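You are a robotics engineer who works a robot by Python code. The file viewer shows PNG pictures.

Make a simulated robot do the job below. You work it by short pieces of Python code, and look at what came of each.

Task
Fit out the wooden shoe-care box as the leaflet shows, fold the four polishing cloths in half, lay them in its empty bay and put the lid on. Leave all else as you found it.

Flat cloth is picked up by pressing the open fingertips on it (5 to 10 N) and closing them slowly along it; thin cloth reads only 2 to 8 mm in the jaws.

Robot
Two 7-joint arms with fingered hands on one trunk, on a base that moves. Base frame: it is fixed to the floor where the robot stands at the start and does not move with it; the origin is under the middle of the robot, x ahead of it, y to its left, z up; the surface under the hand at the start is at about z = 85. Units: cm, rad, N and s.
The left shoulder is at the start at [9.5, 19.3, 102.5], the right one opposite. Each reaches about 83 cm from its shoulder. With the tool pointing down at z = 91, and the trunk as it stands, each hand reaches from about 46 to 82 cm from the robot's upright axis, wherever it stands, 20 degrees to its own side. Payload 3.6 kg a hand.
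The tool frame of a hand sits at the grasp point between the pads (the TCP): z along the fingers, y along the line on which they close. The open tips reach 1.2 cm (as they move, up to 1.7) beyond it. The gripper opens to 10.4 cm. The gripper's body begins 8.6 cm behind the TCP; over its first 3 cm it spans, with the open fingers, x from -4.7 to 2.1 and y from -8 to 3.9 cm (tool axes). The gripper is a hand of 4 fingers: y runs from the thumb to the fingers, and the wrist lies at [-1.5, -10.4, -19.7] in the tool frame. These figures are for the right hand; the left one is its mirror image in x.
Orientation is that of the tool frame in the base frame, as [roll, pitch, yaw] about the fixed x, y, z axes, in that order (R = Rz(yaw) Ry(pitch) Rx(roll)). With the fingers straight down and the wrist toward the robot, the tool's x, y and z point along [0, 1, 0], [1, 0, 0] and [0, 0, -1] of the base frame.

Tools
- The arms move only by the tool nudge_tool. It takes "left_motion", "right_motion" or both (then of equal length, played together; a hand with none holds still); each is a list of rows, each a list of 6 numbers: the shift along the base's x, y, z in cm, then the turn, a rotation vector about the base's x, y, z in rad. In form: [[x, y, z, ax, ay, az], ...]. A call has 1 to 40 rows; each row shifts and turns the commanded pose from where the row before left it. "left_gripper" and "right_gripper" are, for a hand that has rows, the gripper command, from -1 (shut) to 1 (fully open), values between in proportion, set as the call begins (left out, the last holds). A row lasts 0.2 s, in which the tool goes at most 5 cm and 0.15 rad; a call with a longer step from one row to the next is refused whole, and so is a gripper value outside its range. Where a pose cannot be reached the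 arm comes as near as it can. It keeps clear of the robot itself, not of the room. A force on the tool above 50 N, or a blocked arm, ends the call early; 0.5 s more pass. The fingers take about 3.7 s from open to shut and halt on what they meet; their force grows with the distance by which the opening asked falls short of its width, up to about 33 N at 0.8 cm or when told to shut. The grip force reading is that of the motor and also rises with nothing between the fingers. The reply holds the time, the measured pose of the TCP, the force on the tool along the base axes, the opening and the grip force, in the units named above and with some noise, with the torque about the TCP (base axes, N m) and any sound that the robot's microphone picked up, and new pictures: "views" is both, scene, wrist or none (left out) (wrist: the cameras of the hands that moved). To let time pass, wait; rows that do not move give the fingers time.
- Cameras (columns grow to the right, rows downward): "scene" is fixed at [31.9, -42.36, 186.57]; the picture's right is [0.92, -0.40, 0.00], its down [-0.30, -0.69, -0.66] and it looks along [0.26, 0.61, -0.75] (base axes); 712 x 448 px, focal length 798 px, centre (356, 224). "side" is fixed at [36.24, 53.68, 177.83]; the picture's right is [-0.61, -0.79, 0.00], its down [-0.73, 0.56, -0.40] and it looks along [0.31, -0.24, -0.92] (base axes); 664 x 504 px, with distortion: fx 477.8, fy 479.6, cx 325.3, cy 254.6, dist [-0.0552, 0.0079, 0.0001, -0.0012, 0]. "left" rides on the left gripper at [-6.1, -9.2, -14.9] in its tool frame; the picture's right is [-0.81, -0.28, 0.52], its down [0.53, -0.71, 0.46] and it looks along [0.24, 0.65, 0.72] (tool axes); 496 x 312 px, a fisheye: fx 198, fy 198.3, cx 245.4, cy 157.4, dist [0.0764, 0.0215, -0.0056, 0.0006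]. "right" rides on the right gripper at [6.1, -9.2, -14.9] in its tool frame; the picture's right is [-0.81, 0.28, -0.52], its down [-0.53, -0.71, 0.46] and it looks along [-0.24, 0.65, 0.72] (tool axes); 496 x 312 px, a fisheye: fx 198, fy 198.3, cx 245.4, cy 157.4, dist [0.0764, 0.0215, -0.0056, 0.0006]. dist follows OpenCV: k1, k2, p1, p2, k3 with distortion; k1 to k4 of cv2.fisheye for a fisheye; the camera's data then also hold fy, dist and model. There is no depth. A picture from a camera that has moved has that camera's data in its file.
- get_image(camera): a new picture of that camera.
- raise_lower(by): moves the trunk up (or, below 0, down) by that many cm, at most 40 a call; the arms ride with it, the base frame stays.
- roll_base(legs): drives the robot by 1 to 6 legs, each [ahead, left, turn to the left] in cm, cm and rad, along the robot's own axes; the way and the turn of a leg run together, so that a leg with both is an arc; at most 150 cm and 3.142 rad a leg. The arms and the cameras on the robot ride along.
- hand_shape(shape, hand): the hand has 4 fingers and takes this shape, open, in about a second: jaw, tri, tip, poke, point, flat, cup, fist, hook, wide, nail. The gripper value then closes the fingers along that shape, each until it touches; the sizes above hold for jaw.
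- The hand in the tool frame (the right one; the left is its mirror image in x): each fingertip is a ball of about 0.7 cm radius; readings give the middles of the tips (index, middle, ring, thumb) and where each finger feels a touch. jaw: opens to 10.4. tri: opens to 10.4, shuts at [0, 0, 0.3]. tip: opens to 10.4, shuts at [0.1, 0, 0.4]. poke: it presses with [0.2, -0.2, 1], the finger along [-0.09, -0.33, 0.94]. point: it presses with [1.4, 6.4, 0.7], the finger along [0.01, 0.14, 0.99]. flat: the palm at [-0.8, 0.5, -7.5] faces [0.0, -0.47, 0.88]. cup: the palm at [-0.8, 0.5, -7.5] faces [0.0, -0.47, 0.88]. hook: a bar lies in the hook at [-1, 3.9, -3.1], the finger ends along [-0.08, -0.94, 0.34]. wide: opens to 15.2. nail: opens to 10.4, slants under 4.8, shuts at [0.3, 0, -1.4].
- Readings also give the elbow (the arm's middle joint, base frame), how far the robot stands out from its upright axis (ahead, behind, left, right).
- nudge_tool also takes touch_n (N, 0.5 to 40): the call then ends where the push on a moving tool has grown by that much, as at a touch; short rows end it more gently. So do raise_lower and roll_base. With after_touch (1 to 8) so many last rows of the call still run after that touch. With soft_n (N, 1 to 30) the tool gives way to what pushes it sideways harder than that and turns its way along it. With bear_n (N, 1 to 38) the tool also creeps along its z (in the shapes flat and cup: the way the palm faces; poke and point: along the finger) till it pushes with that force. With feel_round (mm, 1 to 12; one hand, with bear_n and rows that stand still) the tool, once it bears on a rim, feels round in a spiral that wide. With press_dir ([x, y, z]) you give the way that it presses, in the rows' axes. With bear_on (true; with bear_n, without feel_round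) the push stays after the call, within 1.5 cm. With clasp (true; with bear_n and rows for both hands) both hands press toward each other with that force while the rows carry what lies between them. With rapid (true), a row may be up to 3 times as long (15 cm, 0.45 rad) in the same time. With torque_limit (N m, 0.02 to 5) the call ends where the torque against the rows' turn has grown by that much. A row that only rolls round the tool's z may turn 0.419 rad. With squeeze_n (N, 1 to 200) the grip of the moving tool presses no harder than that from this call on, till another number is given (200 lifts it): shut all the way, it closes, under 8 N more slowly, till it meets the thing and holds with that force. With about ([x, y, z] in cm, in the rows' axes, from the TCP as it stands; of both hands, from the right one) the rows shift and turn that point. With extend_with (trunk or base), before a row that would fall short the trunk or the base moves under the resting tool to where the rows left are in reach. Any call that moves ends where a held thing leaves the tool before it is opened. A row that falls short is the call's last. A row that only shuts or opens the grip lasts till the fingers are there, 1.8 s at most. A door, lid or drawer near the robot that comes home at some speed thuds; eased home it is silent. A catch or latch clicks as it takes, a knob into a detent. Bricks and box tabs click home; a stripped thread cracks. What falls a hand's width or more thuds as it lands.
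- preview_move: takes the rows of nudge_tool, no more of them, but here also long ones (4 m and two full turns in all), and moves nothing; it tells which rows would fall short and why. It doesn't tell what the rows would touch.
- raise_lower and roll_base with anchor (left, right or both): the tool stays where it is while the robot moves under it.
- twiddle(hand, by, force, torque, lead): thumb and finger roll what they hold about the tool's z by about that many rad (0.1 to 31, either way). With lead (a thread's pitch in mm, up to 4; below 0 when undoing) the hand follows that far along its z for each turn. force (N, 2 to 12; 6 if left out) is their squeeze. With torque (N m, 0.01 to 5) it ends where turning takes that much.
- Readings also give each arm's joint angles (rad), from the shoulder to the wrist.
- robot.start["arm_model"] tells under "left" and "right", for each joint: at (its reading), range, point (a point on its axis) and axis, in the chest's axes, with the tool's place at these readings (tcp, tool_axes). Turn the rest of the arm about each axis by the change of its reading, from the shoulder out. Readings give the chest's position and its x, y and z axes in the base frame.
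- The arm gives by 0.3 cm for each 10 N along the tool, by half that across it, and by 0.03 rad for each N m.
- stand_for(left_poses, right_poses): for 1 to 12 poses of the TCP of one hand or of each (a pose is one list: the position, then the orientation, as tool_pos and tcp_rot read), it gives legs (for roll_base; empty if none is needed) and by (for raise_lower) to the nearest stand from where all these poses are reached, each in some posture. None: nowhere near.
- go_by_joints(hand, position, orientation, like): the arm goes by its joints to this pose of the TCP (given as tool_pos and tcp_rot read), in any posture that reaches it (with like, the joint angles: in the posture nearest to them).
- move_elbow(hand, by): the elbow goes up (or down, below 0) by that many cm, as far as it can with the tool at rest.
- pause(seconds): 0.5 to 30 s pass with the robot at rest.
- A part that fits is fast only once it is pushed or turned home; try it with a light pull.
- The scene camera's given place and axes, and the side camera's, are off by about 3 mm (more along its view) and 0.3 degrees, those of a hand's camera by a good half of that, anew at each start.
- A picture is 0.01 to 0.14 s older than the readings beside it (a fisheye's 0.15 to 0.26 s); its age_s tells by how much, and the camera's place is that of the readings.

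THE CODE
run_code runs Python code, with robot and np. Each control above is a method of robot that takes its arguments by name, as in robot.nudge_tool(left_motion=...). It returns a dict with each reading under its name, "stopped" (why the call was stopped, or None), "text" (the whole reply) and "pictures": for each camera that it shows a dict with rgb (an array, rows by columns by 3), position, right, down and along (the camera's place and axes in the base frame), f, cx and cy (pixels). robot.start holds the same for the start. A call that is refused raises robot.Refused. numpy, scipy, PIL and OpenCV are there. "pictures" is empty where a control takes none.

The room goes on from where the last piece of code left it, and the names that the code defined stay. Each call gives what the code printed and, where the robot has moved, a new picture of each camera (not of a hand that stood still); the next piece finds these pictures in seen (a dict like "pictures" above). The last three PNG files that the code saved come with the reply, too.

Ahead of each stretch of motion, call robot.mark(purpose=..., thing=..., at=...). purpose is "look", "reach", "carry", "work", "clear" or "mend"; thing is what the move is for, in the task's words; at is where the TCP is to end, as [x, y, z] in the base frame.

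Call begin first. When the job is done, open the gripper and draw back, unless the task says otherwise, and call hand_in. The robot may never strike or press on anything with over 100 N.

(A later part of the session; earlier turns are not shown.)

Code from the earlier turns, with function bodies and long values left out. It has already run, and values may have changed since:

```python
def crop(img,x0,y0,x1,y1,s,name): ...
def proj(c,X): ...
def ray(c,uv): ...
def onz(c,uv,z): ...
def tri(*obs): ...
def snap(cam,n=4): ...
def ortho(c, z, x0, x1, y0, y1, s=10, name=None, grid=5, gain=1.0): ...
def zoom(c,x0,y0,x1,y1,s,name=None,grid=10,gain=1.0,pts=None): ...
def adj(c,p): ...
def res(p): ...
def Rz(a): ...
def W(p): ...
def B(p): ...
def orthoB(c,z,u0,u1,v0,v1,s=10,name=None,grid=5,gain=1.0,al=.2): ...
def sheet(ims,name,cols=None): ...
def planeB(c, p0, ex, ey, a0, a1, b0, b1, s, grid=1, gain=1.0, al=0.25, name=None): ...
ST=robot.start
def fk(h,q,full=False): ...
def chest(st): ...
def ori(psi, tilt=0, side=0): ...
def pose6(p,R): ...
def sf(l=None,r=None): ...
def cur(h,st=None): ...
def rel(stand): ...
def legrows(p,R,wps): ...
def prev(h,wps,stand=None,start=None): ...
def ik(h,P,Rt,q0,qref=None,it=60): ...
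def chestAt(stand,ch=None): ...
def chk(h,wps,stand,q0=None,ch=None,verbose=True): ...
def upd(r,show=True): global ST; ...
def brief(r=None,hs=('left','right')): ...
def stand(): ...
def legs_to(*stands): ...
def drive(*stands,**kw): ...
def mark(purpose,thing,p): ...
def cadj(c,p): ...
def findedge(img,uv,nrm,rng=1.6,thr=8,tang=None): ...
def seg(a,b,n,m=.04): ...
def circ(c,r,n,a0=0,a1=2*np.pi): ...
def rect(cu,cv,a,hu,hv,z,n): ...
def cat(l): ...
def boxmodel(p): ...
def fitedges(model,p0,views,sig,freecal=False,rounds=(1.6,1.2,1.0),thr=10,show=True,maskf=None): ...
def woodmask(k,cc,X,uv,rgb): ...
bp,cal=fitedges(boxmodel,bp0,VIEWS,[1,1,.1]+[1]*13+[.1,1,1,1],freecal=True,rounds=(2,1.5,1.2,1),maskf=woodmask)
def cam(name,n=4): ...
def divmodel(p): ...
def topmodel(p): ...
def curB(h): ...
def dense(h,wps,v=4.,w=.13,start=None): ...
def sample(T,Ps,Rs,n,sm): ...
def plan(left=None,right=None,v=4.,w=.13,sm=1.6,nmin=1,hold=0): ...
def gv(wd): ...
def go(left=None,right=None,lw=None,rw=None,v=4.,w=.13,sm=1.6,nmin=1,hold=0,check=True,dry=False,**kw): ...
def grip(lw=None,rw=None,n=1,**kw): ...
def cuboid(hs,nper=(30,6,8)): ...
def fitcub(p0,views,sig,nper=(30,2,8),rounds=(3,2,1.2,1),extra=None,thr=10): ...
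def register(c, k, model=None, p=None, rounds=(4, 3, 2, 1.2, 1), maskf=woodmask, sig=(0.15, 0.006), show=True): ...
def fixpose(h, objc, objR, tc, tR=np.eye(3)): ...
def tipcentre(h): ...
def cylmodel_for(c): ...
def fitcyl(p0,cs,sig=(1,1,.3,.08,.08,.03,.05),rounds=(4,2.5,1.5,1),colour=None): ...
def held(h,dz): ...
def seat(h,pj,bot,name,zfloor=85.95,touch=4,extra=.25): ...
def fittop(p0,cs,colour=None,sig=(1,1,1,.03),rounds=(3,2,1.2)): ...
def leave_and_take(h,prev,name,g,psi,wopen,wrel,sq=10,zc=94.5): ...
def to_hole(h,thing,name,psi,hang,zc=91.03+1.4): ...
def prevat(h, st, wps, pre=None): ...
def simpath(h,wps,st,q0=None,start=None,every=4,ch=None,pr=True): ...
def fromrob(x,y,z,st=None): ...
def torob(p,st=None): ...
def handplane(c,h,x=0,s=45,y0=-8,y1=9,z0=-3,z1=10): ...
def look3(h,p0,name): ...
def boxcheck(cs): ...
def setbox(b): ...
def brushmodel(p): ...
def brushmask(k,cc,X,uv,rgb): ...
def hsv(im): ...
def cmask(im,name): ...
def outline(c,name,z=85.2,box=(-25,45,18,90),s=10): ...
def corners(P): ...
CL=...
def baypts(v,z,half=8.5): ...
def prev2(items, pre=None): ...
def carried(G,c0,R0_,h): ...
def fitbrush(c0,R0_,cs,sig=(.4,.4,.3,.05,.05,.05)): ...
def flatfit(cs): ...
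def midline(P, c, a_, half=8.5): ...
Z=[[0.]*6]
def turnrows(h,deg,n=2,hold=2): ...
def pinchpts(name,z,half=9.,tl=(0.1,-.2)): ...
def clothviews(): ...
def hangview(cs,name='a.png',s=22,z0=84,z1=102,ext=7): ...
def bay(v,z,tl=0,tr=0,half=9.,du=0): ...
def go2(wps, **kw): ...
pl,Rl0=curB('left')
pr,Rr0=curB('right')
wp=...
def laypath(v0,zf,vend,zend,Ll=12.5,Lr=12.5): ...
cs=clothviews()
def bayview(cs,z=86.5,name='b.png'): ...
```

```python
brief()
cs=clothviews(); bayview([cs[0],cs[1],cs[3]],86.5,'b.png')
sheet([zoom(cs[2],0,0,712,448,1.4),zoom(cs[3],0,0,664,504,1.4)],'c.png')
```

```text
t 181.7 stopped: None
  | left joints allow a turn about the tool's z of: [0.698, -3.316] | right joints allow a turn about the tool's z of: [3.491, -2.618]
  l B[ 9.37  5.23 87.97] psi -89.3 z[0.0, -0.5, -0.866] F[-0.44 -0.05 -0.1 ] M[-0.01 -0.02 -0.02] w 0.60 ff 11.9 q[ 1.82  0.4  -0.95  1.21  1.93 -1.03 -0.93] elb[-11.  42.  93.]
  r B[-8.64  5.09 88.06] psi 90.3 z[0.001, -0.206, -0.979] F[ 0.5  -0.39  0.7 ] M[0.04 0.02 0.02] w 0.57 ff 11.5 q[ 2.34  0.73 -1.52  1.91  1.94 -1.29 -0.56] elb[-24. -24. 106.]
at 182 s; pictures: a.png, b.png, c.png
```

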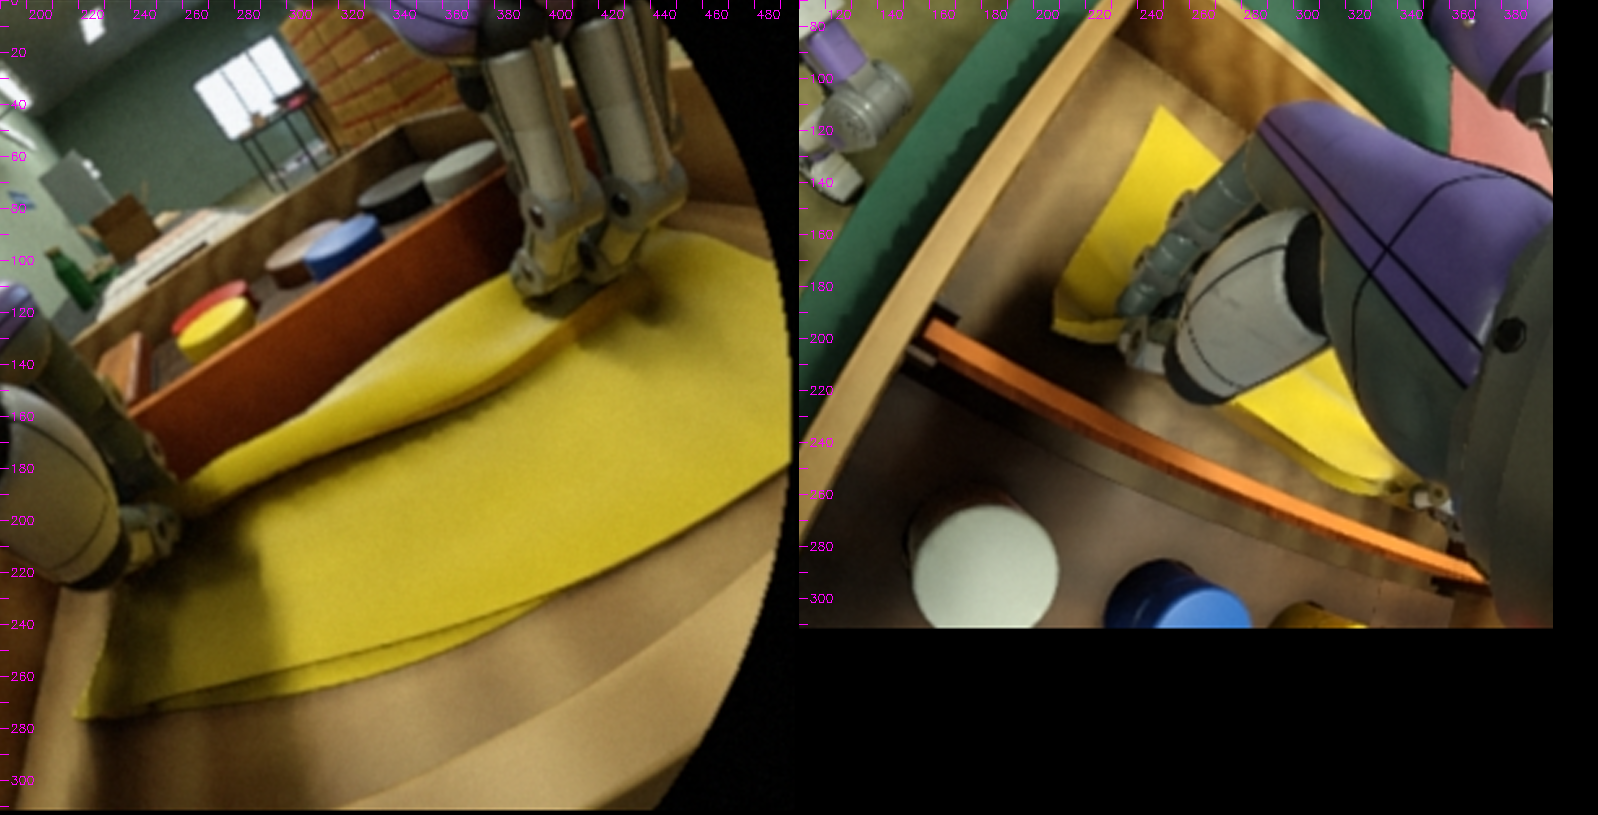

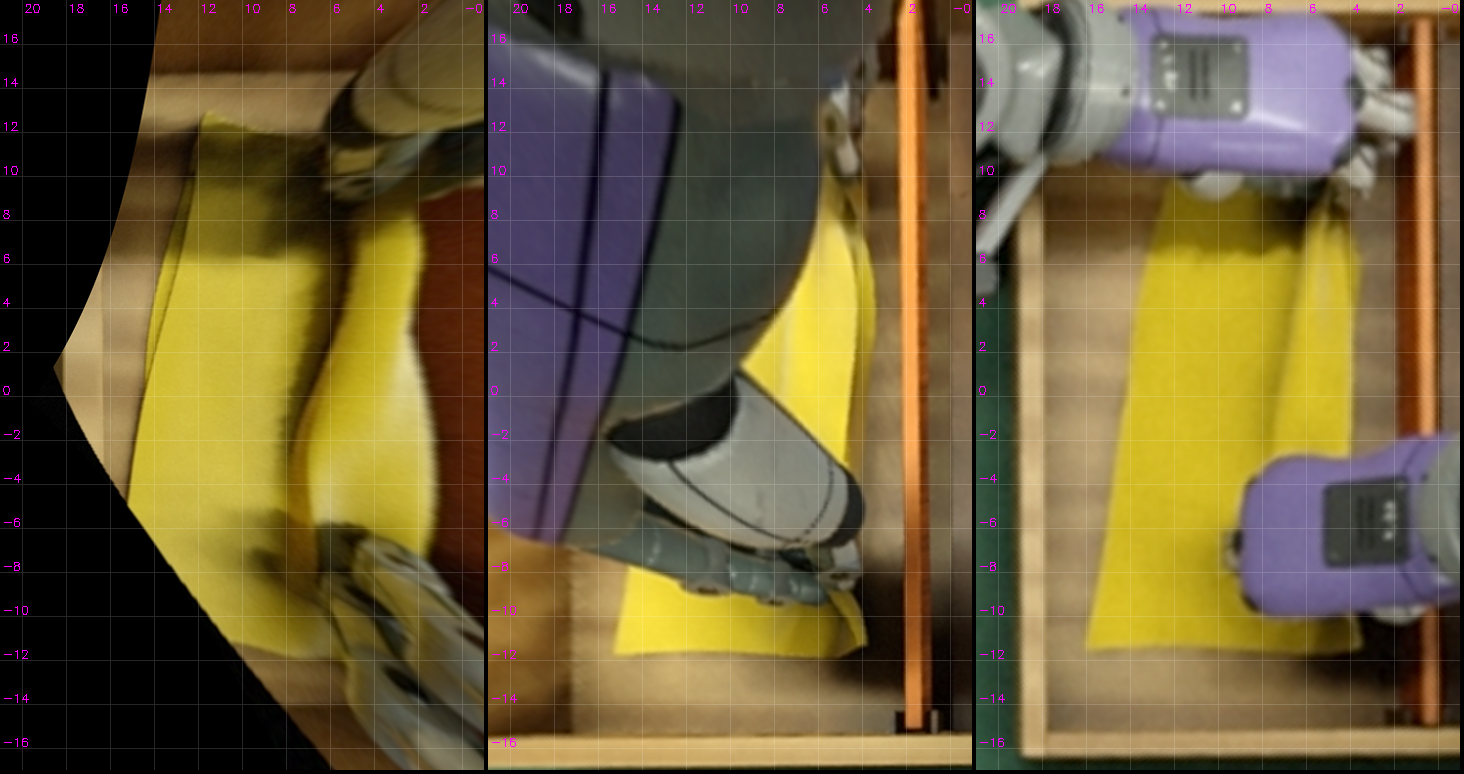

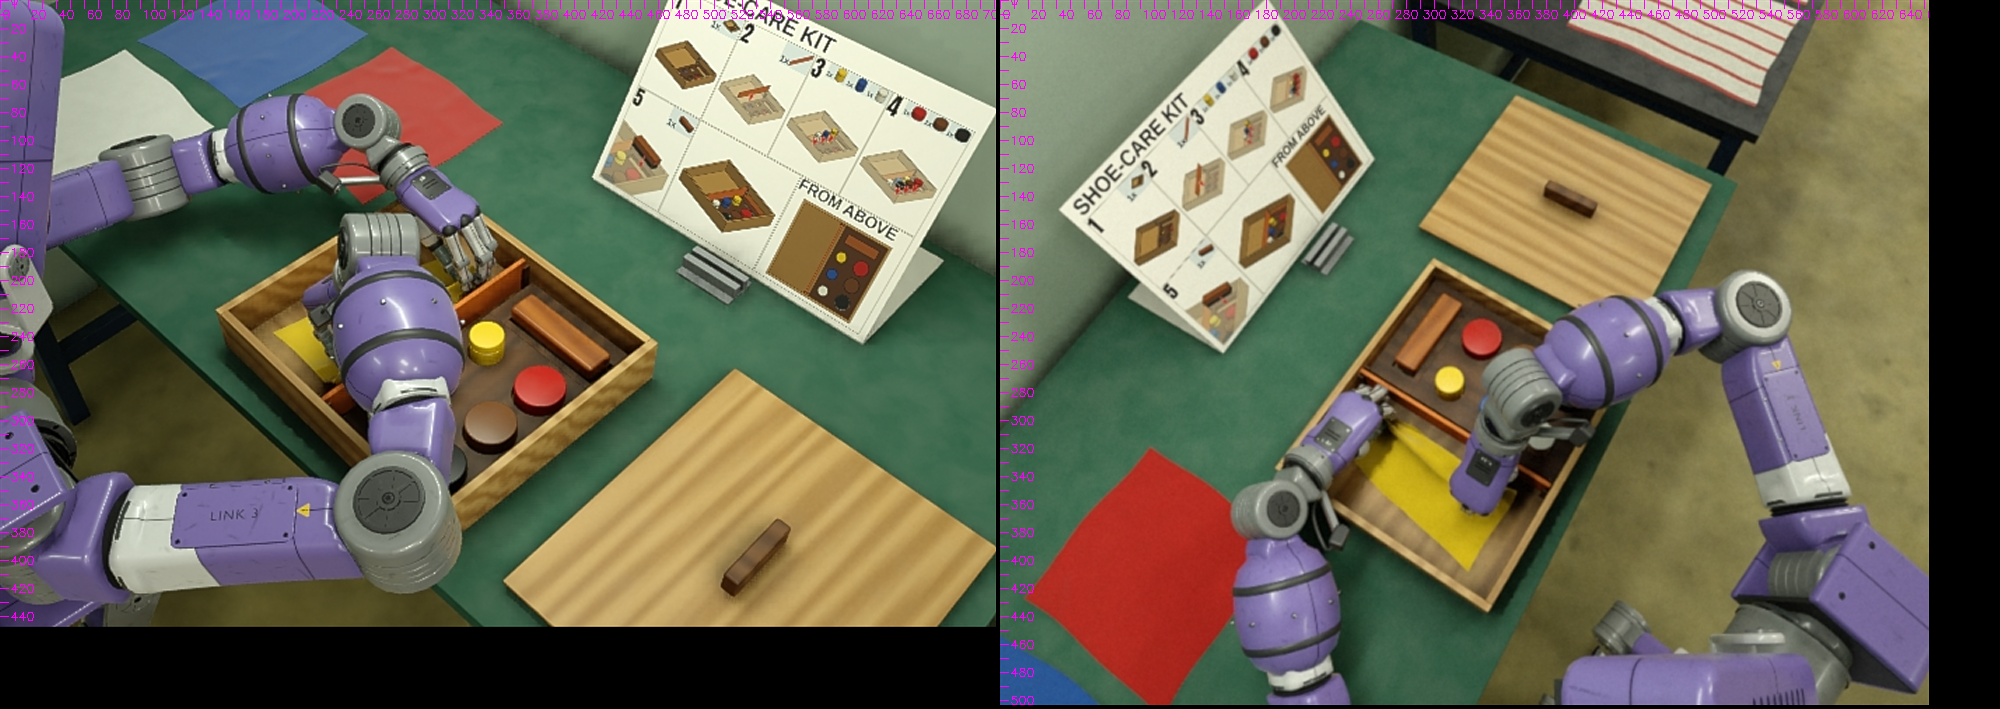

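```python
pl,Rl=curB('left'); pr,Rr=curB('right')
mark('clear','yellow polishing cloth',pl+[0,1,12])
l1=(pl+[0,0,0.5],Rl); r1=(pr+[0,0.2,0.3],Rr)
l2=(pl+[0,0,3.5],Rl); r2=(pr+[0,0.2,3.5],Rr)
l3,r3=bay(7,101,5,0)
wp=[(l1,r1,0.12),(l2,r2,1.0),(l3,r3,3.5)]
go2(wp,dry=True)
go2(wp,lw=2.2,rw=2.0,w=.1)
cs=clothviews(); bayview([cs[0],cs[1],cs[3]],86.3,'b.png')
```

```text
PREVIEW 13 rows: every row is in reach
t 185.7 stopped: None
  | left joints allow a turn about the tool's z of: [0.349, -2.618] | right joints allow a turn about the tool's z of: [3.142, -1.745]
  l B[  9.36   7.37 101.  ] psi -89.8 z[0.003, -0.085, -0.996] F[ 0.12 -0.26 -0.2 ] M[ 0.01  0.02 -0.02] w 2.00 ff 0.0 q[ 2.33  0.24 -1.12  0.91  1.85 -1.46 -0.69] elb[-10.  36. 108.]
  r B[ -8.67   7.16 101.1 ] psi 90.7 z[0.0, -0.009, -1.0] F[-0.03  0.22  0.2 ] M[-0.05 -0.01  0.01] w 2.16 ff 0.1 q[ 2.49  0.71 -1.36  1.75  2.22 -1.38 -0.58] elb[-25. -24. 110.]
at 186 s; pictures: scene, right, left, side, a.png, b.png
```

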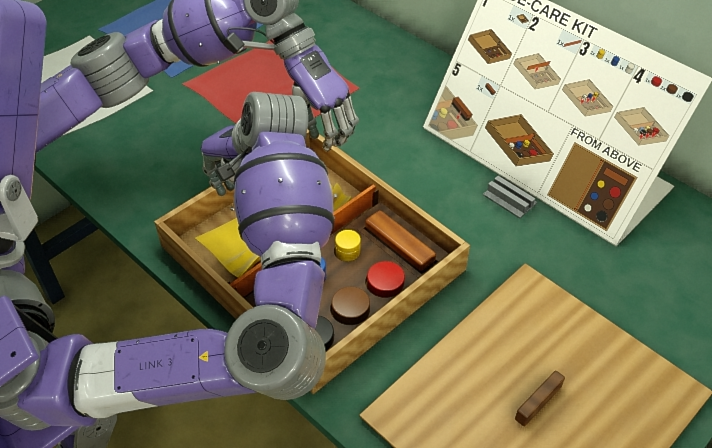

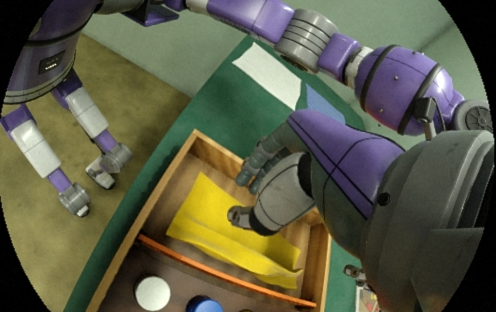

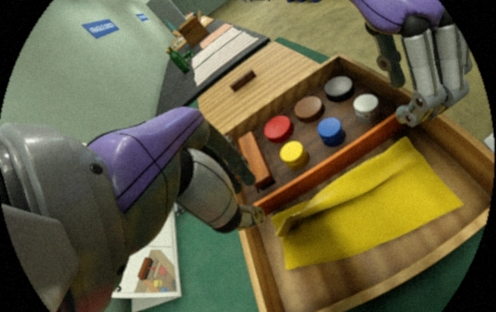

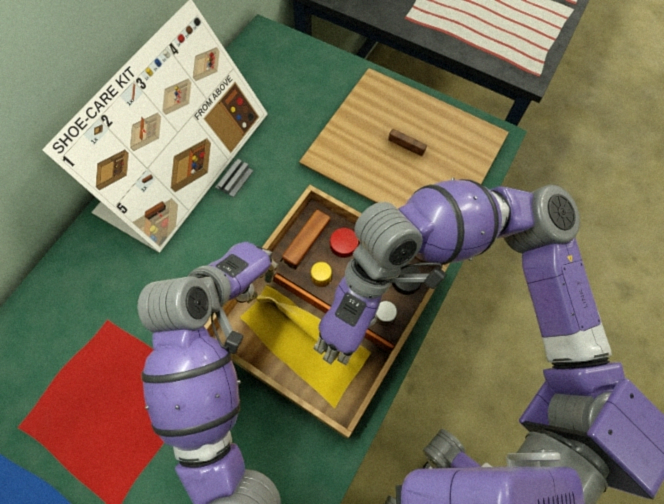

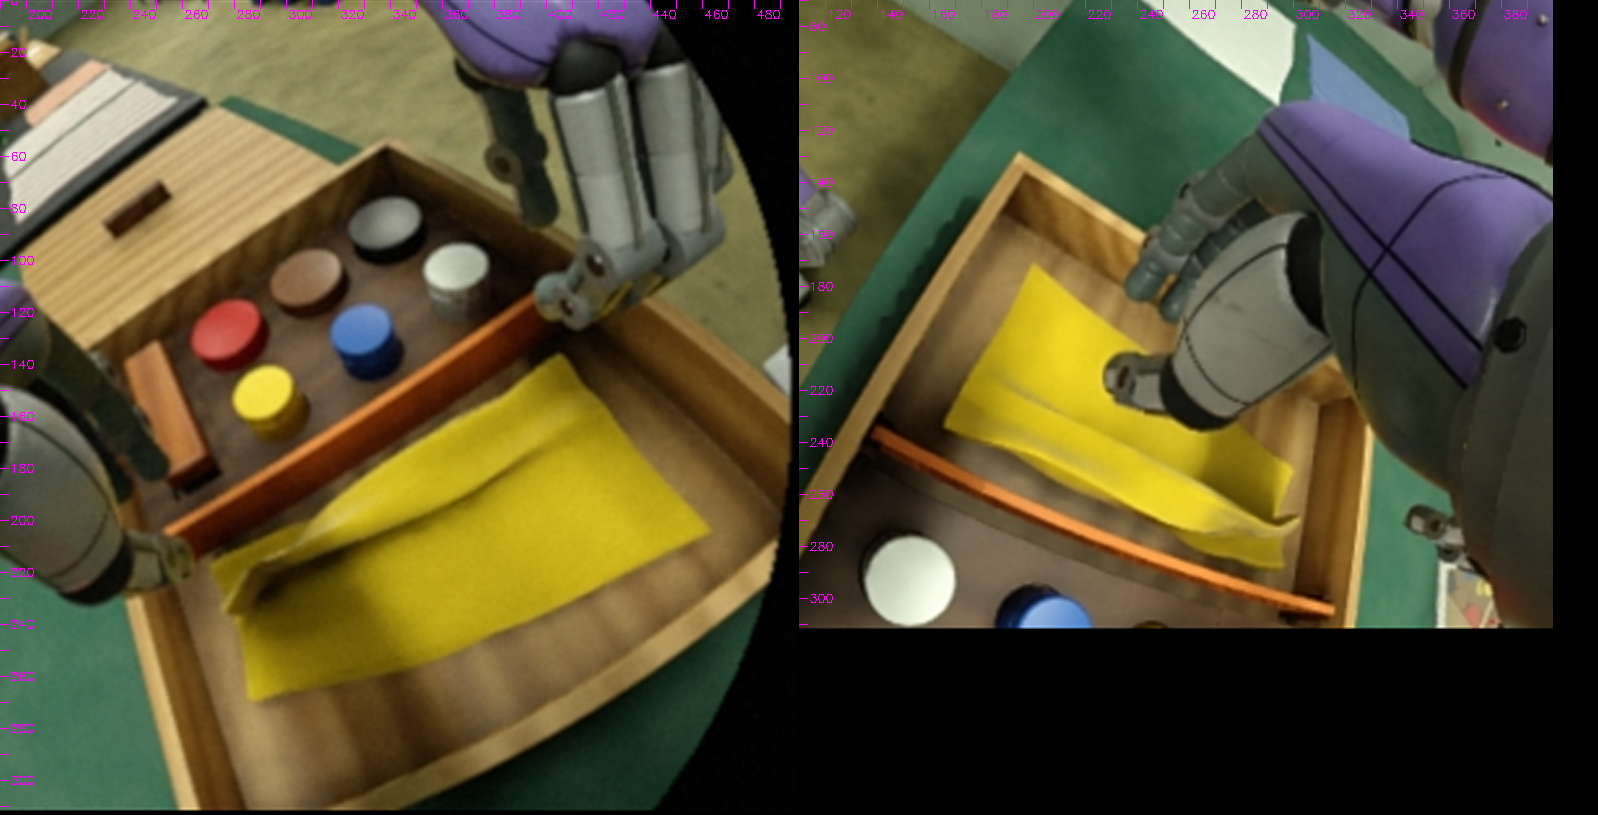

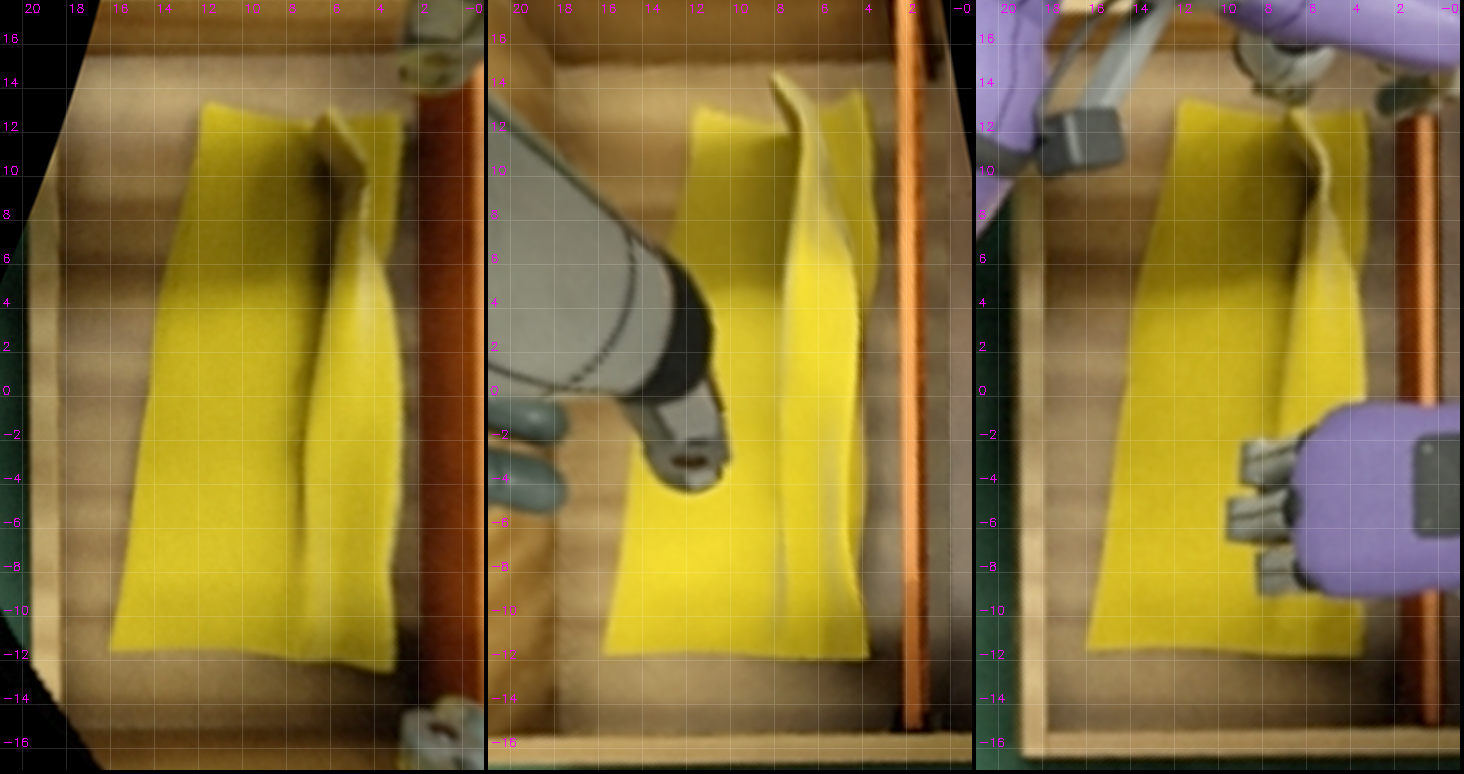

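```python
cs=[cam('left',8),cam('right',8),cam('scene',8),cam('side',8)]
sheet([zoom(cs[0],260,190,340,280,9),zoom(cs[1],240,235,320,305,9),zoom(cs[3],235,275,315,345,9)],'a.png',3)
sheet([zoom(cs[0],370,125,470,215,8),zoom(cs[1],155,160,245,260,8)],'b.png',2)
```

```text
at 186 s; pictures: b.png
```

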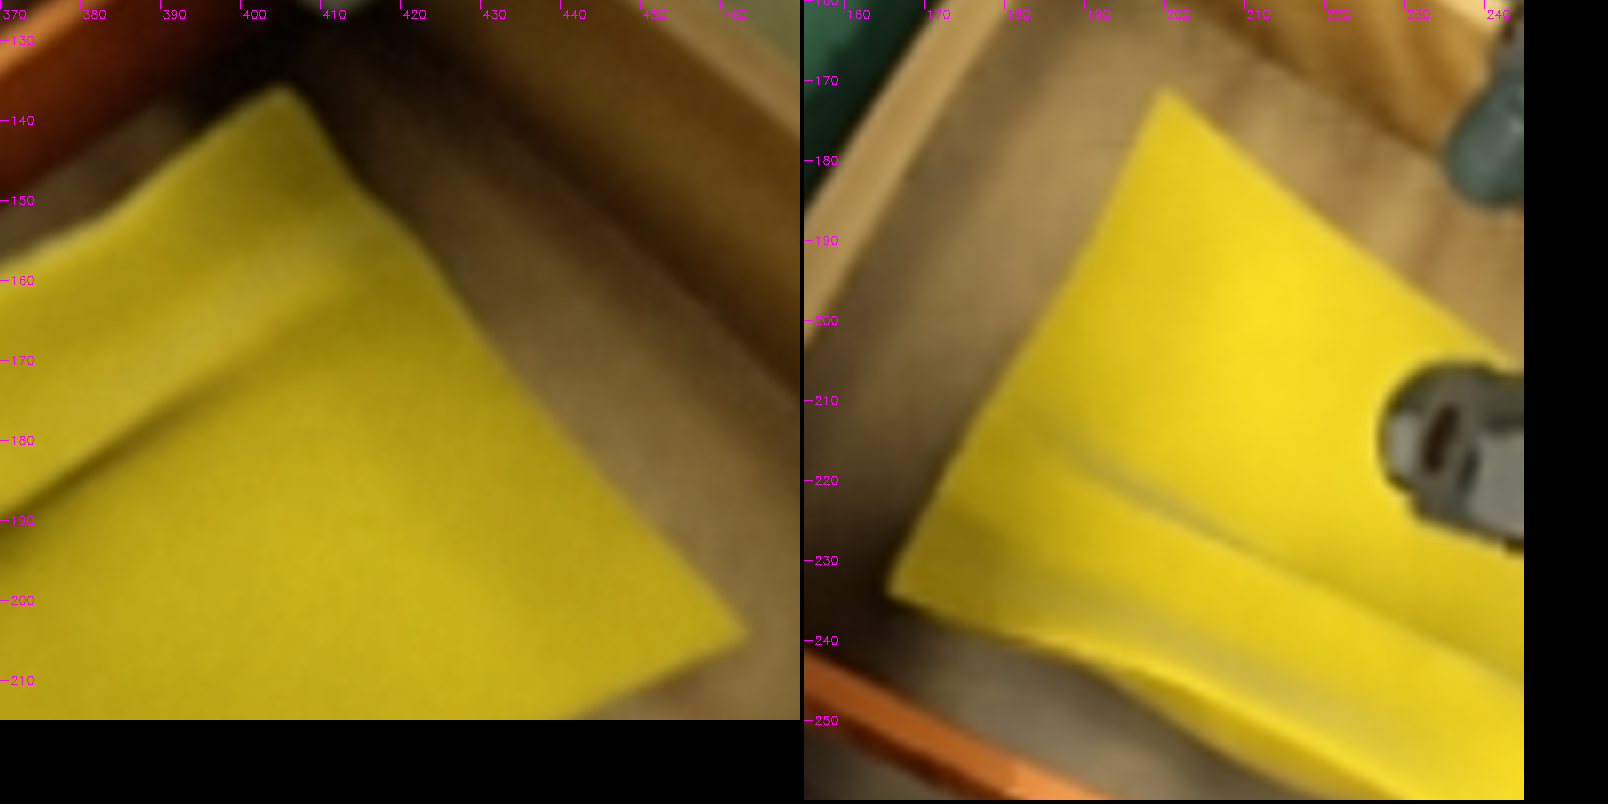

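View a.png

```text
The path a.png is not an absolute path, it should start with `/`. Maybe you meant /a.png?
```

```python
sheet([zoom(cs[0],265,200,325,275,9),zoom(cs[1],255,240,310,300,9),zoom(cs[3],235,275,295,335,9)],'c.png',3)
```

```text
at 186 s; pictures: c.png
```

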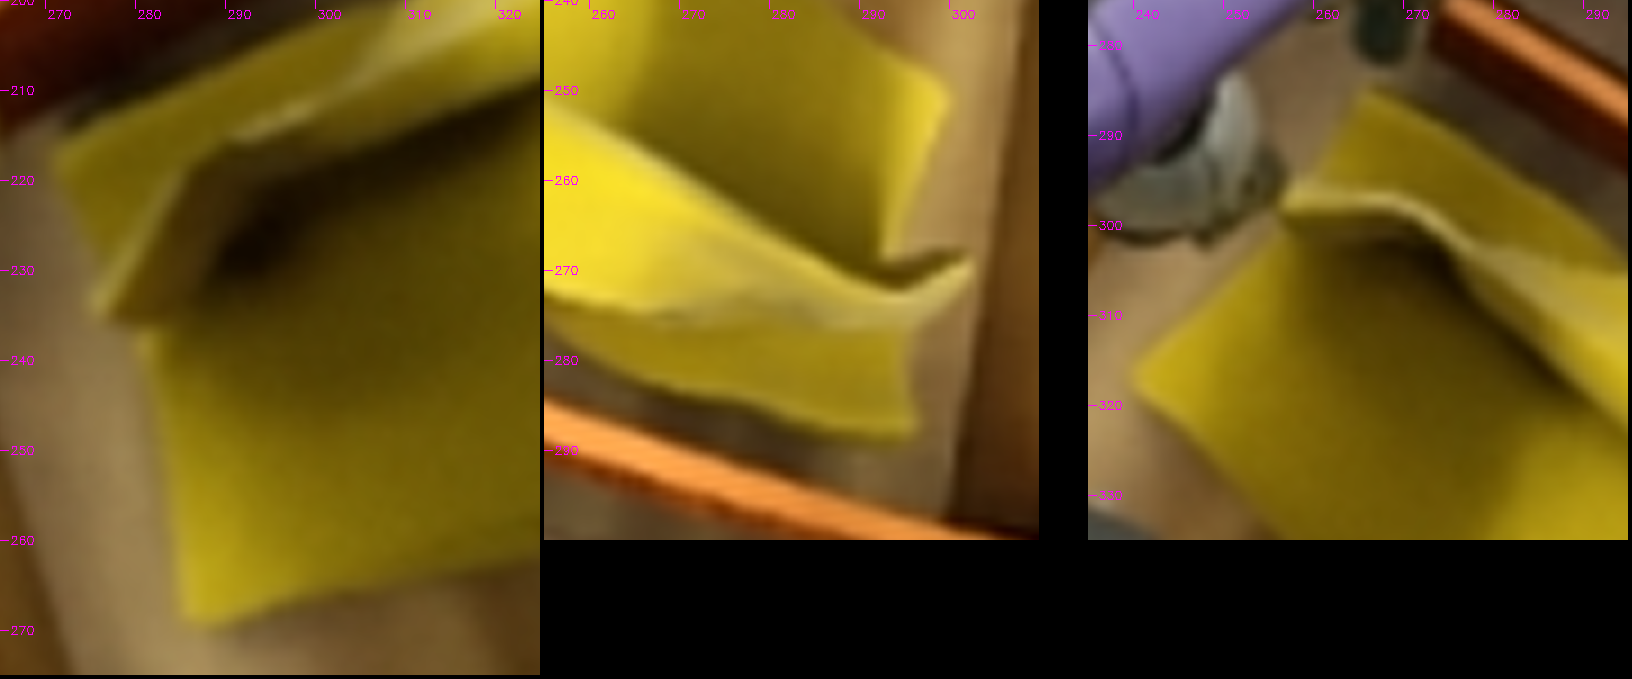

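```python
for nm,a,b,c in [('ridge tip',(275,234),(303,269),(256,297.5)),('lower fold',(270.5,217.5),(296,288.5),(266,284.5)),('free far',(285.5,269.5),(300,251),(239.5,316.5)),('ridge base',(280.5,237),(292.5,268.5),(257,301)),('ridge2',(288,216),(293,273),(270,297))]:
    X,e=tri((cs[0],a),(cs[1],b),(cs[3],c)); print(nm,B(X).round(2),e)
for nm,a,b in [('near fold',(405.5,135.5),(165.3,234.3)),('near free',(463.5,204),(200,170.7))]:
    X,e=tri((cs[0],a),(cs[1],b)); print(nm,B(X).round(2),e)
```

```text
ridge tip [12.16  7.17 89.07] [array([0.2, 0.7]), array([0.5, 0.4]), array([0.6, 0.1])]
lower fold [12.47  3.7  87.78] [array([-0.4,  0.3]), array([0.1, 0.2]), array([0.4, 0.4])]
free far [13.61 11.59 85.8 ] [array([-0.3,  0.1]), array([0.1, 0.1]), array([0.2, 0.3])]
ridge base [12.23  7.17 86.53] [array([1.3, 1.5]), array([1.5, 1.5]), array([1. , 0.4])]
ridge2 [ 9.56  5.72 89.47] [array([-1.7,  1.1]), array([0.4, 0.3]), array([1.6, 1. ])]
near fold [-12.     3.57  87.15] [array([-0.6, -0. ]), array([-0.2, -0.6])]
near free [-11.73  16.02  85.98] [array([-0.1, -0. ]), array([-0. , -0.1])]
at 186 s; pictures: none, as the robot has not moved
```

```python
for nm in ['red','white','blue']:
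    for c in (cs[3],cs[2]):
        try:
            P,A=outline(c,nm); print(nm,round(A),corners(P).round(1).tolist())
        except Exception as e: print(nm,e)
print(stand(),ST['chest position'])
for st in [(-37,28,-15),(-39,30,-15),(-38,32,-15),(-38,26,-10)]:
    l,r=pinchpts('red',86.3); l2,r2=pinchpts('red',100)
    print(st); prev2([(st,l2,r2),(st,l,r)])
    chk('left',[l2,l],st); chk('right',[r2,r],st)
```

```text
red 509 [[11.3, 38.1], [35.7, 26.7], [35.9, 51.2], [11.4, 50.4]]
red 259 [[11.4, 35.0], [27.5, 36.8], [29.0, 51.0], [11.0, 51.5]]
white 17 [[27.3, 20.3], [34.1, 18.1], [32.5, 21.2], [27.3, 20.6]]
white 58 [[-9.8, 71.1], [5.5, 76.6], [5.5, 78.7], [-5.2, 78.7]]
blue 58 [[18.8, 55.2], [35.1, 56.7], [35.1, 56.9], [18.9, 55.5]]
blue 85 [[11.2, 73.8], [25.6, 77.8], [25.8, 78.4], [8.4, 79.4]]
[-53.02  18.53  -8.42] [10.21, 36.97, 104.01]
(-37, 28, -15)
   every row is in reach
[ 32.9   38.85 100.  ] q [ 2.45  0.47 -1.15  0.3   1.79 -1.83 -1.31] err 0.0 elbow [  7.  48. 111.]
[32.9  38.85 86.3 ] q [ 2.1   0.69 -1.1   0.77  1.84 -1.57 -1.22] err 0.0 elbow [  6.  55. 101.]
[ 14.9   38.95 100.  ] q [ 2.52 -0.21 -1.41  0.9   2.15 -1.31 -0.67] err 0.0 elbow [ -3.   9. 112.]
[14.9  38.95 86.3 ] q [ 2.29 -0.14 -1.56  1.12  2.02 -1.07 -0.66] err 0.0 elbow [ -2.   6. 105.]
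(-39, 30, -15)
   left hand would fall short: row 1 (row 1: the arm is stretched; short by 3.4 cm and 0.017 rad; another posture of the arm reaches the last pose; with extend_with the robot looks for a place from which the rows are in reach)
[ 32.9   38.85 100.  ] q [ 2.5   0.33 -1.12  0.06  1.71 -1.82 -1.41] err 1.7 elbow [  5.  46. 112.]
[32.9  38.85 86.3 ] q [ 2.71 -0.4  -1.31  0.03  1.53 -1.89 -2.94] err 39.5 elbow [ -6.  26. 116.]
[ 14.9   38.95 100.  ] q [ 2.51 -0.22 -1.41  0.8   2.16 -1.37 -0.75] err 0.0 elbow [ -5.  11. 112.]
[14.9  38.95 86.3 ] q [ 2.27 -0.13 -1.54  1.03  2.04 -1.12 -0.75] err 0.0 elbow [ -4.   8. 105.]
(-38, 32, -15)
   left hand would fall short: row 1 (row 1: the arm is stretched; short by 0.6 cm and 0.0 rad; another posture of the arm reaches the last pose; with extend_with the robot looks for a place from which the rows are in reach)
[ 32.9   38.85 100.  ] q [ 2.48  0.32 -1.13  0.12  1.74 -1.8  -1.35] err 0.7 elbow [  6.  48. 112.]
[32.9  38.85 86.3 ] q [ 2.62 -0.4  -1.32  0.03  1.57 -1.91 -2.78] err 35.0 elbow [ -4.  27. 114.]
[ 14.9   38.95 100.  ] q [ 2.5  -0.12 -1.41  0.95  2.15 -1.34 -0.71] err 0.0 elbow [ -4.  10. 112.]
[14.9  38.95 86.3 ] q [ 2.27 -0.04 -1.55  1.16  2.03 -1.1  -0.71] err 0.0 elbow [ -3.   7. 105.]
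(-38, 26, -10)
   left hand would fall short: row 1, 2 (row 1: the arm is stretched; short by 5.0 cm and 0.017 rad; another posture of the arm reaches the last pose; with extend_with the robot looks for a place from which the rows are in reach)
[ 32.9   38.85 100.  ] q [ 2.5   0.28 -1.13  0.03  1.72 -1.85 -1.46] err 2.3 elbow [  4.  44. 113.]
[32.9  38.85 86.3 ] q [ 2.23  0.36 -1.1   0.19  1.75 -1.66 -1.52] err 0.0 elbow [  6.  46. 104.]
[ 14.9   38.95 100.  ] q [ 2.51 -0.15 -1.43  0.91  2.13 -1.3  -0.63] err 0.0 elbow [ -2.   8. 112.]
[14.9  38.95 86.3 ] q [ 2.29 -0.08 -1.57  1.13  2.   -1.06 -0.62] err 0.0 elbow [ -1.   5. 105.]
at 186 s; pictures: scene, side
```

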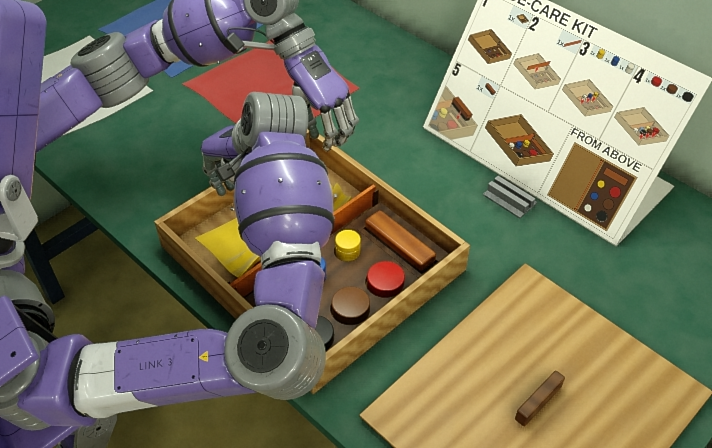

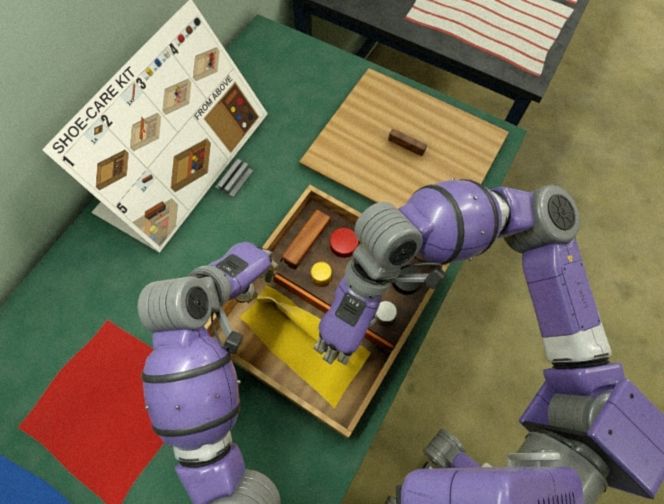

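```python
l,r=pinchpts('red',86.7)
mark('reach','red polishing cloth',l[0])
drive((-36,28,-15))
l1,r1=pinchpts('red',93); l2,r2=pinchpts('red',89.5)
go2([(l1,r1,4),(l2,r2,2.5)],lw=6.8,rw=6.8)
cs=clothviews()
for c in cs:
    try:
        P,A=outline(c,'red',box=(5,42,20,58)); print(round(A),corners(P).round(1).tolist())
    except Exception as e: print(e)
sheet([orthoB(c,85.2,8,40,23,55,14,grid=2,al=.15,gain=1.2) for c in cs],'b.png',4)
print(B(np.array(ST['left_fingertips'])),B(np.array(ST['right_fingertips'])))
```

```text
t 187.8 stopped: None
  l B[ 24.64   9.8  100.96] psi -96.4 z[-0.007, -0.087, -0.996] F[ 0.05 -0.76  0.1 ] M[ 0.11  0.   -0.02] w 2.00 ff 0.2 q[ 2.33  0.24 -1.12  0.91  1.85 -1.46 -0.69] elb[  9.  41. 108.]
  r B[  6.74  11.67 101.01] psi 84.0 z[0.004, -0.004, -1.0] F[ 0.09 -0.03  0.1 ] M[-0.01  0.01  0.02] w 2.16 ff 0.1 q[ 2.48  0.71 -1.36  1.75  2.22 -1.37 -0.58] elb[-13. -17. 110.]
  stand [-36.17  27.66 -14.78] chest [23.12, 50.7, 104.01] [68.0, 29.0, 32.0, 44.0]
t 190.4 stopped: None
  | left joints allow a turn about the tool's z of: [0.349, -2.269] | right joints allow a turn about the tool's z of: [1.92, -0.524]
  l B[32.93 38.84 89.51] psi -90.1 z[-0.0, -0.002, -1.0] F[-0.01 -0.63  0.1 ] M[ 0.08 -0.01  0.  ] w 7.10 ff 0.1 q[ 2.12  0.74 -1.1   0.88  1.85 -1.6  -1.14] elb[  7.  56. 102.]
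  r B[14.87 38.99 89.54] psi 89.6 z[-0.007, -0.004, -1.0] F[-0.09  0.35  0.1 ] M[-0.07 -0.01  0.02] w 6.50 ff 0.1 q[ 2.32 -0.12 -1.51  1.18  2.   -1.11 -0.58] elb[ -0.   5. 106.]
526 [[15.8, 27.4], [34.0, 26.8], [35.0, 49.1], [11.3, 47.2]]
320 [[10.6, 27.0], [35.3, 32.0], [36.5, 41.9], [10.7, 51.4]]
120 [[11.3, 32.5], [18.1, 35.3], [21.0, 49.6], [11.0, 51.5]]
315 [[11.0, 27.4], [35.7, 26.7], [35.5, 51.0], [11.4, 50.4]]
[[-66.05 -10.24   0.38]
 [-64.53 -10.86   0.41]
 [-62.83 -11.5    0.  ]
 [-68.27 -18.36   0.35]] [[-64.91 -10.79   0.39]
 [-66.63 -10.12   0.31]
 [-68.12  -9.49  -0.06]
 [-68.26 -18.33   0.31]]
at 190 s; pictures: scene, right, left, side, a.png, b.png
```

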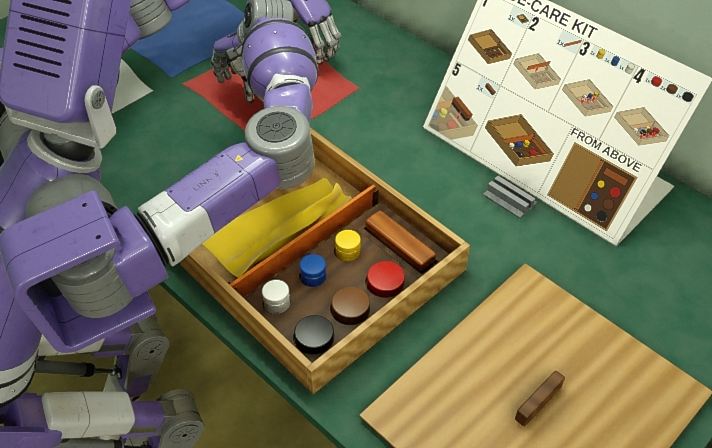

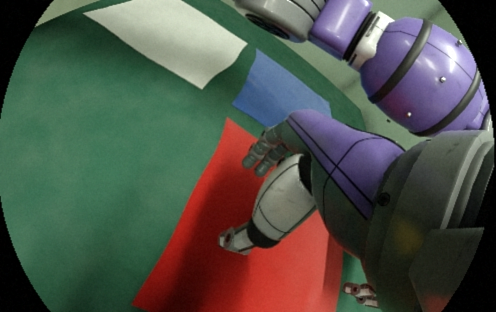

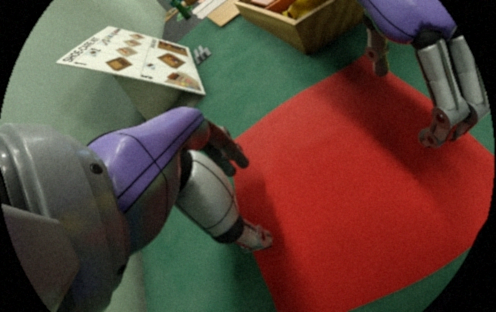

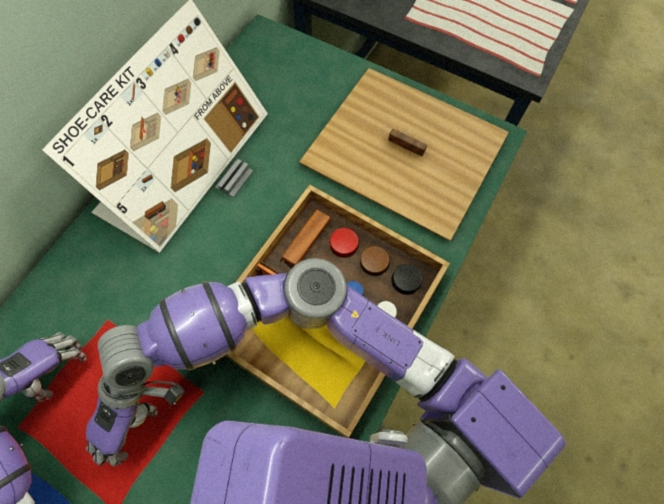

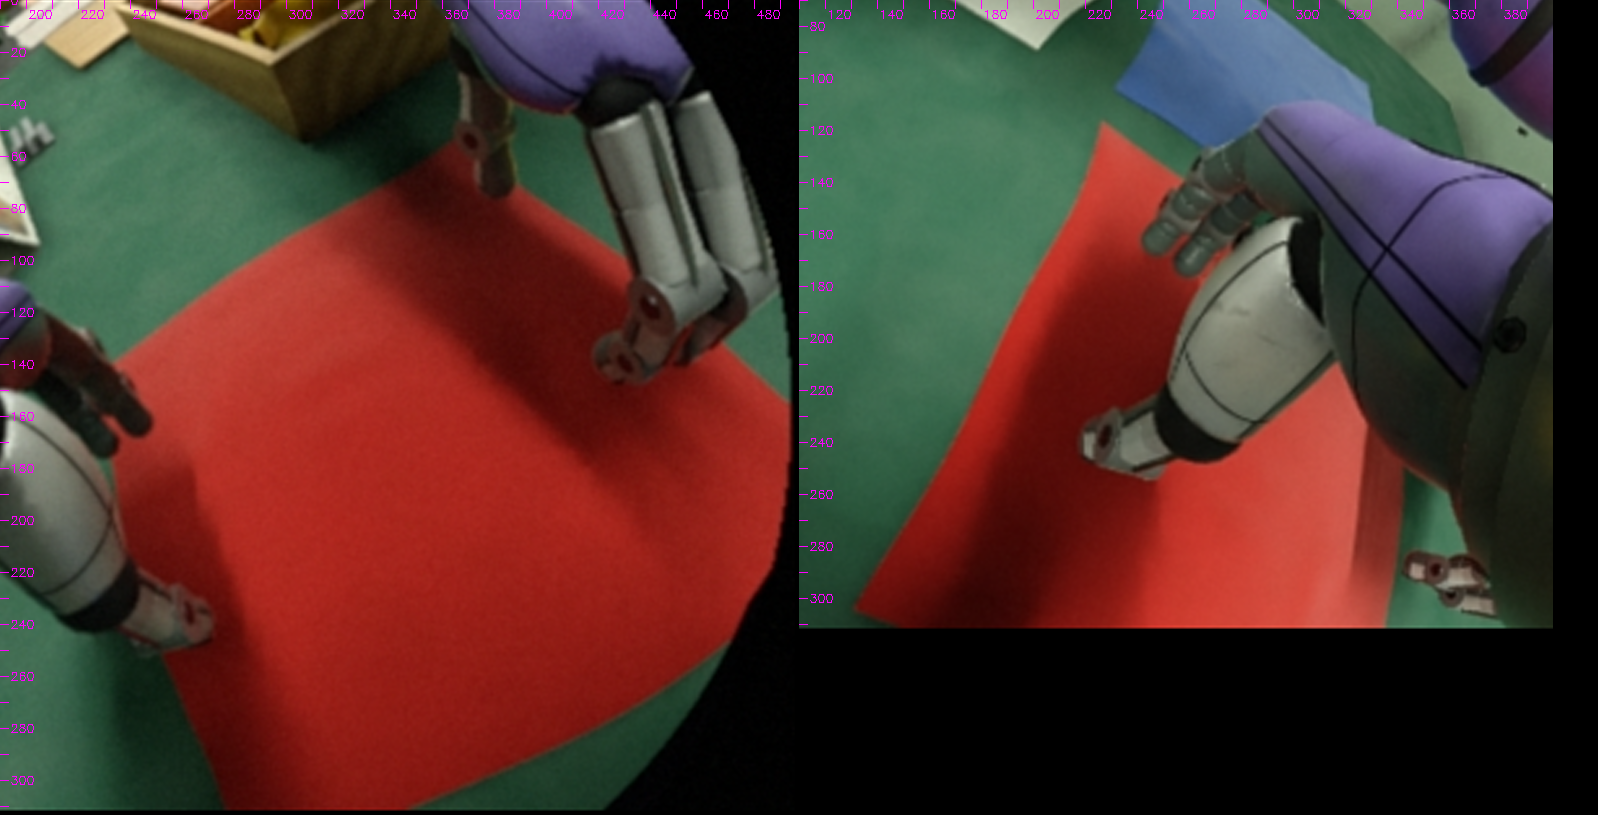

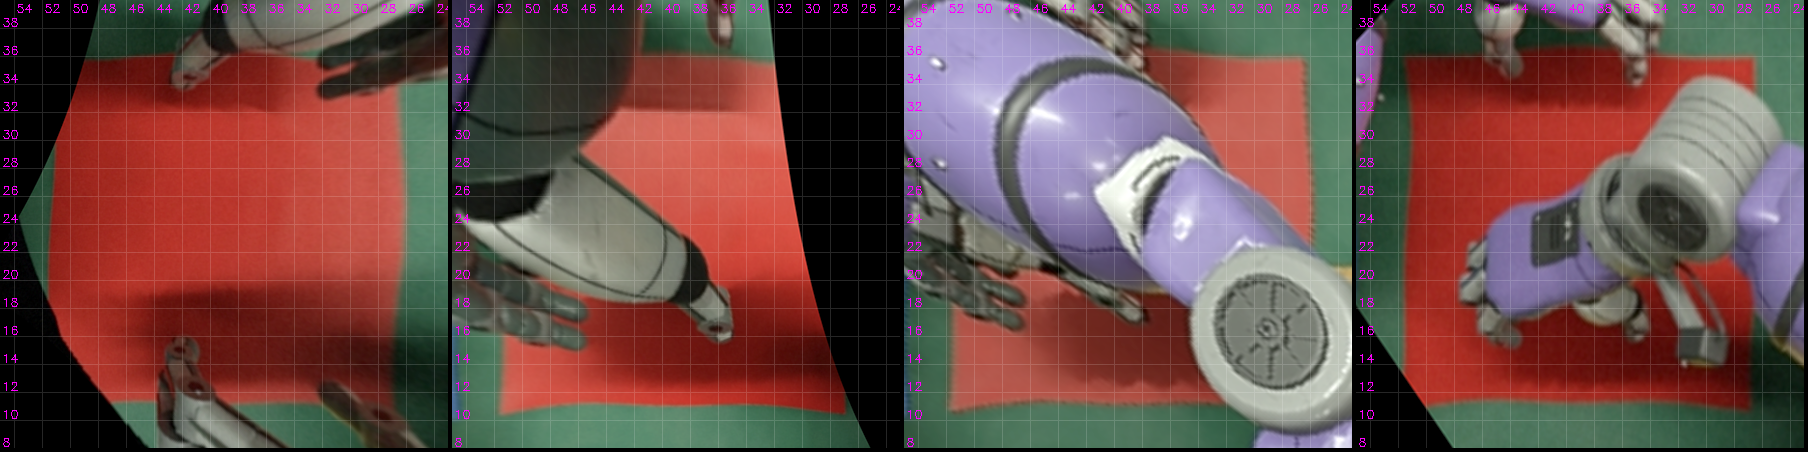

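```python
CL['red']=((23.55,38.9),-0.3)
l,r=pinchpts('red',86.7)
go2([(l,r,1.5)])
mark('work','red polishing cloth',l[0])
r_=robot.nudge_tool(left_motion=Z*3,right_motion=Z*3,bear_n=6); upd(r_,False); brief(r_)
r_=robot.nudge_tool(left_motion=Z*7,right_motion=Z*7,left_gripper=gv(4.0),right_gripper=gv(4.0),bear_n=6,squeeze_n=7); upd(r_,False); brief(r_)
cs=clothviews()
```

```text
t 191.6 stopped: None
  | left joints allow a turn about the tool's z of: [0.349, -2.269] | right joints allow a turn about the tool's z of: [1.92, -0.524]
  l B[32.49 38.81 86.72] psi -90.5 z[0.0, 0.0, -1.0] F[-0.13 -0.06 -0.1 ] M[-0.01 -0.02  0.02] w 7.10 ff 0.2 q[ 2.06  0.77 -1.09  0.94  1.85 -1.55 -1.15] elb[  7.  57. 101.]
  r B[14.58 38.9  86.67] psi 89.6 z[0.007, -0.002, -1.0] F[-0.17 -0.47  0.3 ] M[ 0.04 -0.01 -0.01] w 6.50 ff 0.1 q[ 2.29 -0.1  -1.56  1.23  1.97 -1.03 -0.58] elb[ -0.   5. 105.]
t 192.7 stopped: None
  | left_mean force: [-0.12, -0.04, 2.63] | right_mean force: [0.26, -0.26, 2.05] | left joints allow a turn about the tool's z of: [0.349, -2.269] | right joints allow a turn about the tool's z of: [1.92, -0.524]
  l B[32.5  38.85 86.28] psi -90.5 z[0.003, -0.004, -1.0] F[0.03 1.58 5.9 ] M[ 0.14 -0.04  0.02] w 6.32 ff 7.9 q[ 2.04  0.77 -1.08  0.94  1.85 -1.54 -1.16] elb[  7.  57. 100.]
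  r B[14.55 38.95 86.2 ] psi 89.6 z[0.009, 0.004, -1.0] F[-0.36 -0.4   5.2 ] M[ 0.11 -0.02  0.02] w 6.55 ff 0.1 q[ 2.27 -0.1  -1.57  1.24  1.97 -1.02 -0.58] elb[ -0.   5. 105.]
t 195.4 stopped: None
  | left_mean force: [0.7, -1.9, 6.14] | right_mean force: [0.35, -0.58, 5.54] | left joints allow a turn about the tool's z of: [0.349, -2.269] | right joints allow a turn about the tool's z of: [1.92, -0.524]
  l B[32.5  38.68 86.27] psi -90.5 z[0.003, -0.007, -1.0] F[-0.04 -2.21  6.1 ] M[-0.16  0.05 -0.01] w 2.99 ff 1.0 q[ 2.04  0.77 -1.08  0.94  1.85 -1.54 -1.15] elb[  7.  57. 100.]
  r B[14.56 38.99 86.23] psi 89.6 z[0.007, 0.002, -1.0] F[-0.03 -0.09  5.9 ] M[0.14 0.04 0.04] w 3.20 ff 1.0 q[ 2.28 -0.1  -1.56  1.23  1.97 -1.03 -0.58] elb[ -0.   5. 105.]
at 195 s; pictures: scene, right, left, side, a.png
```

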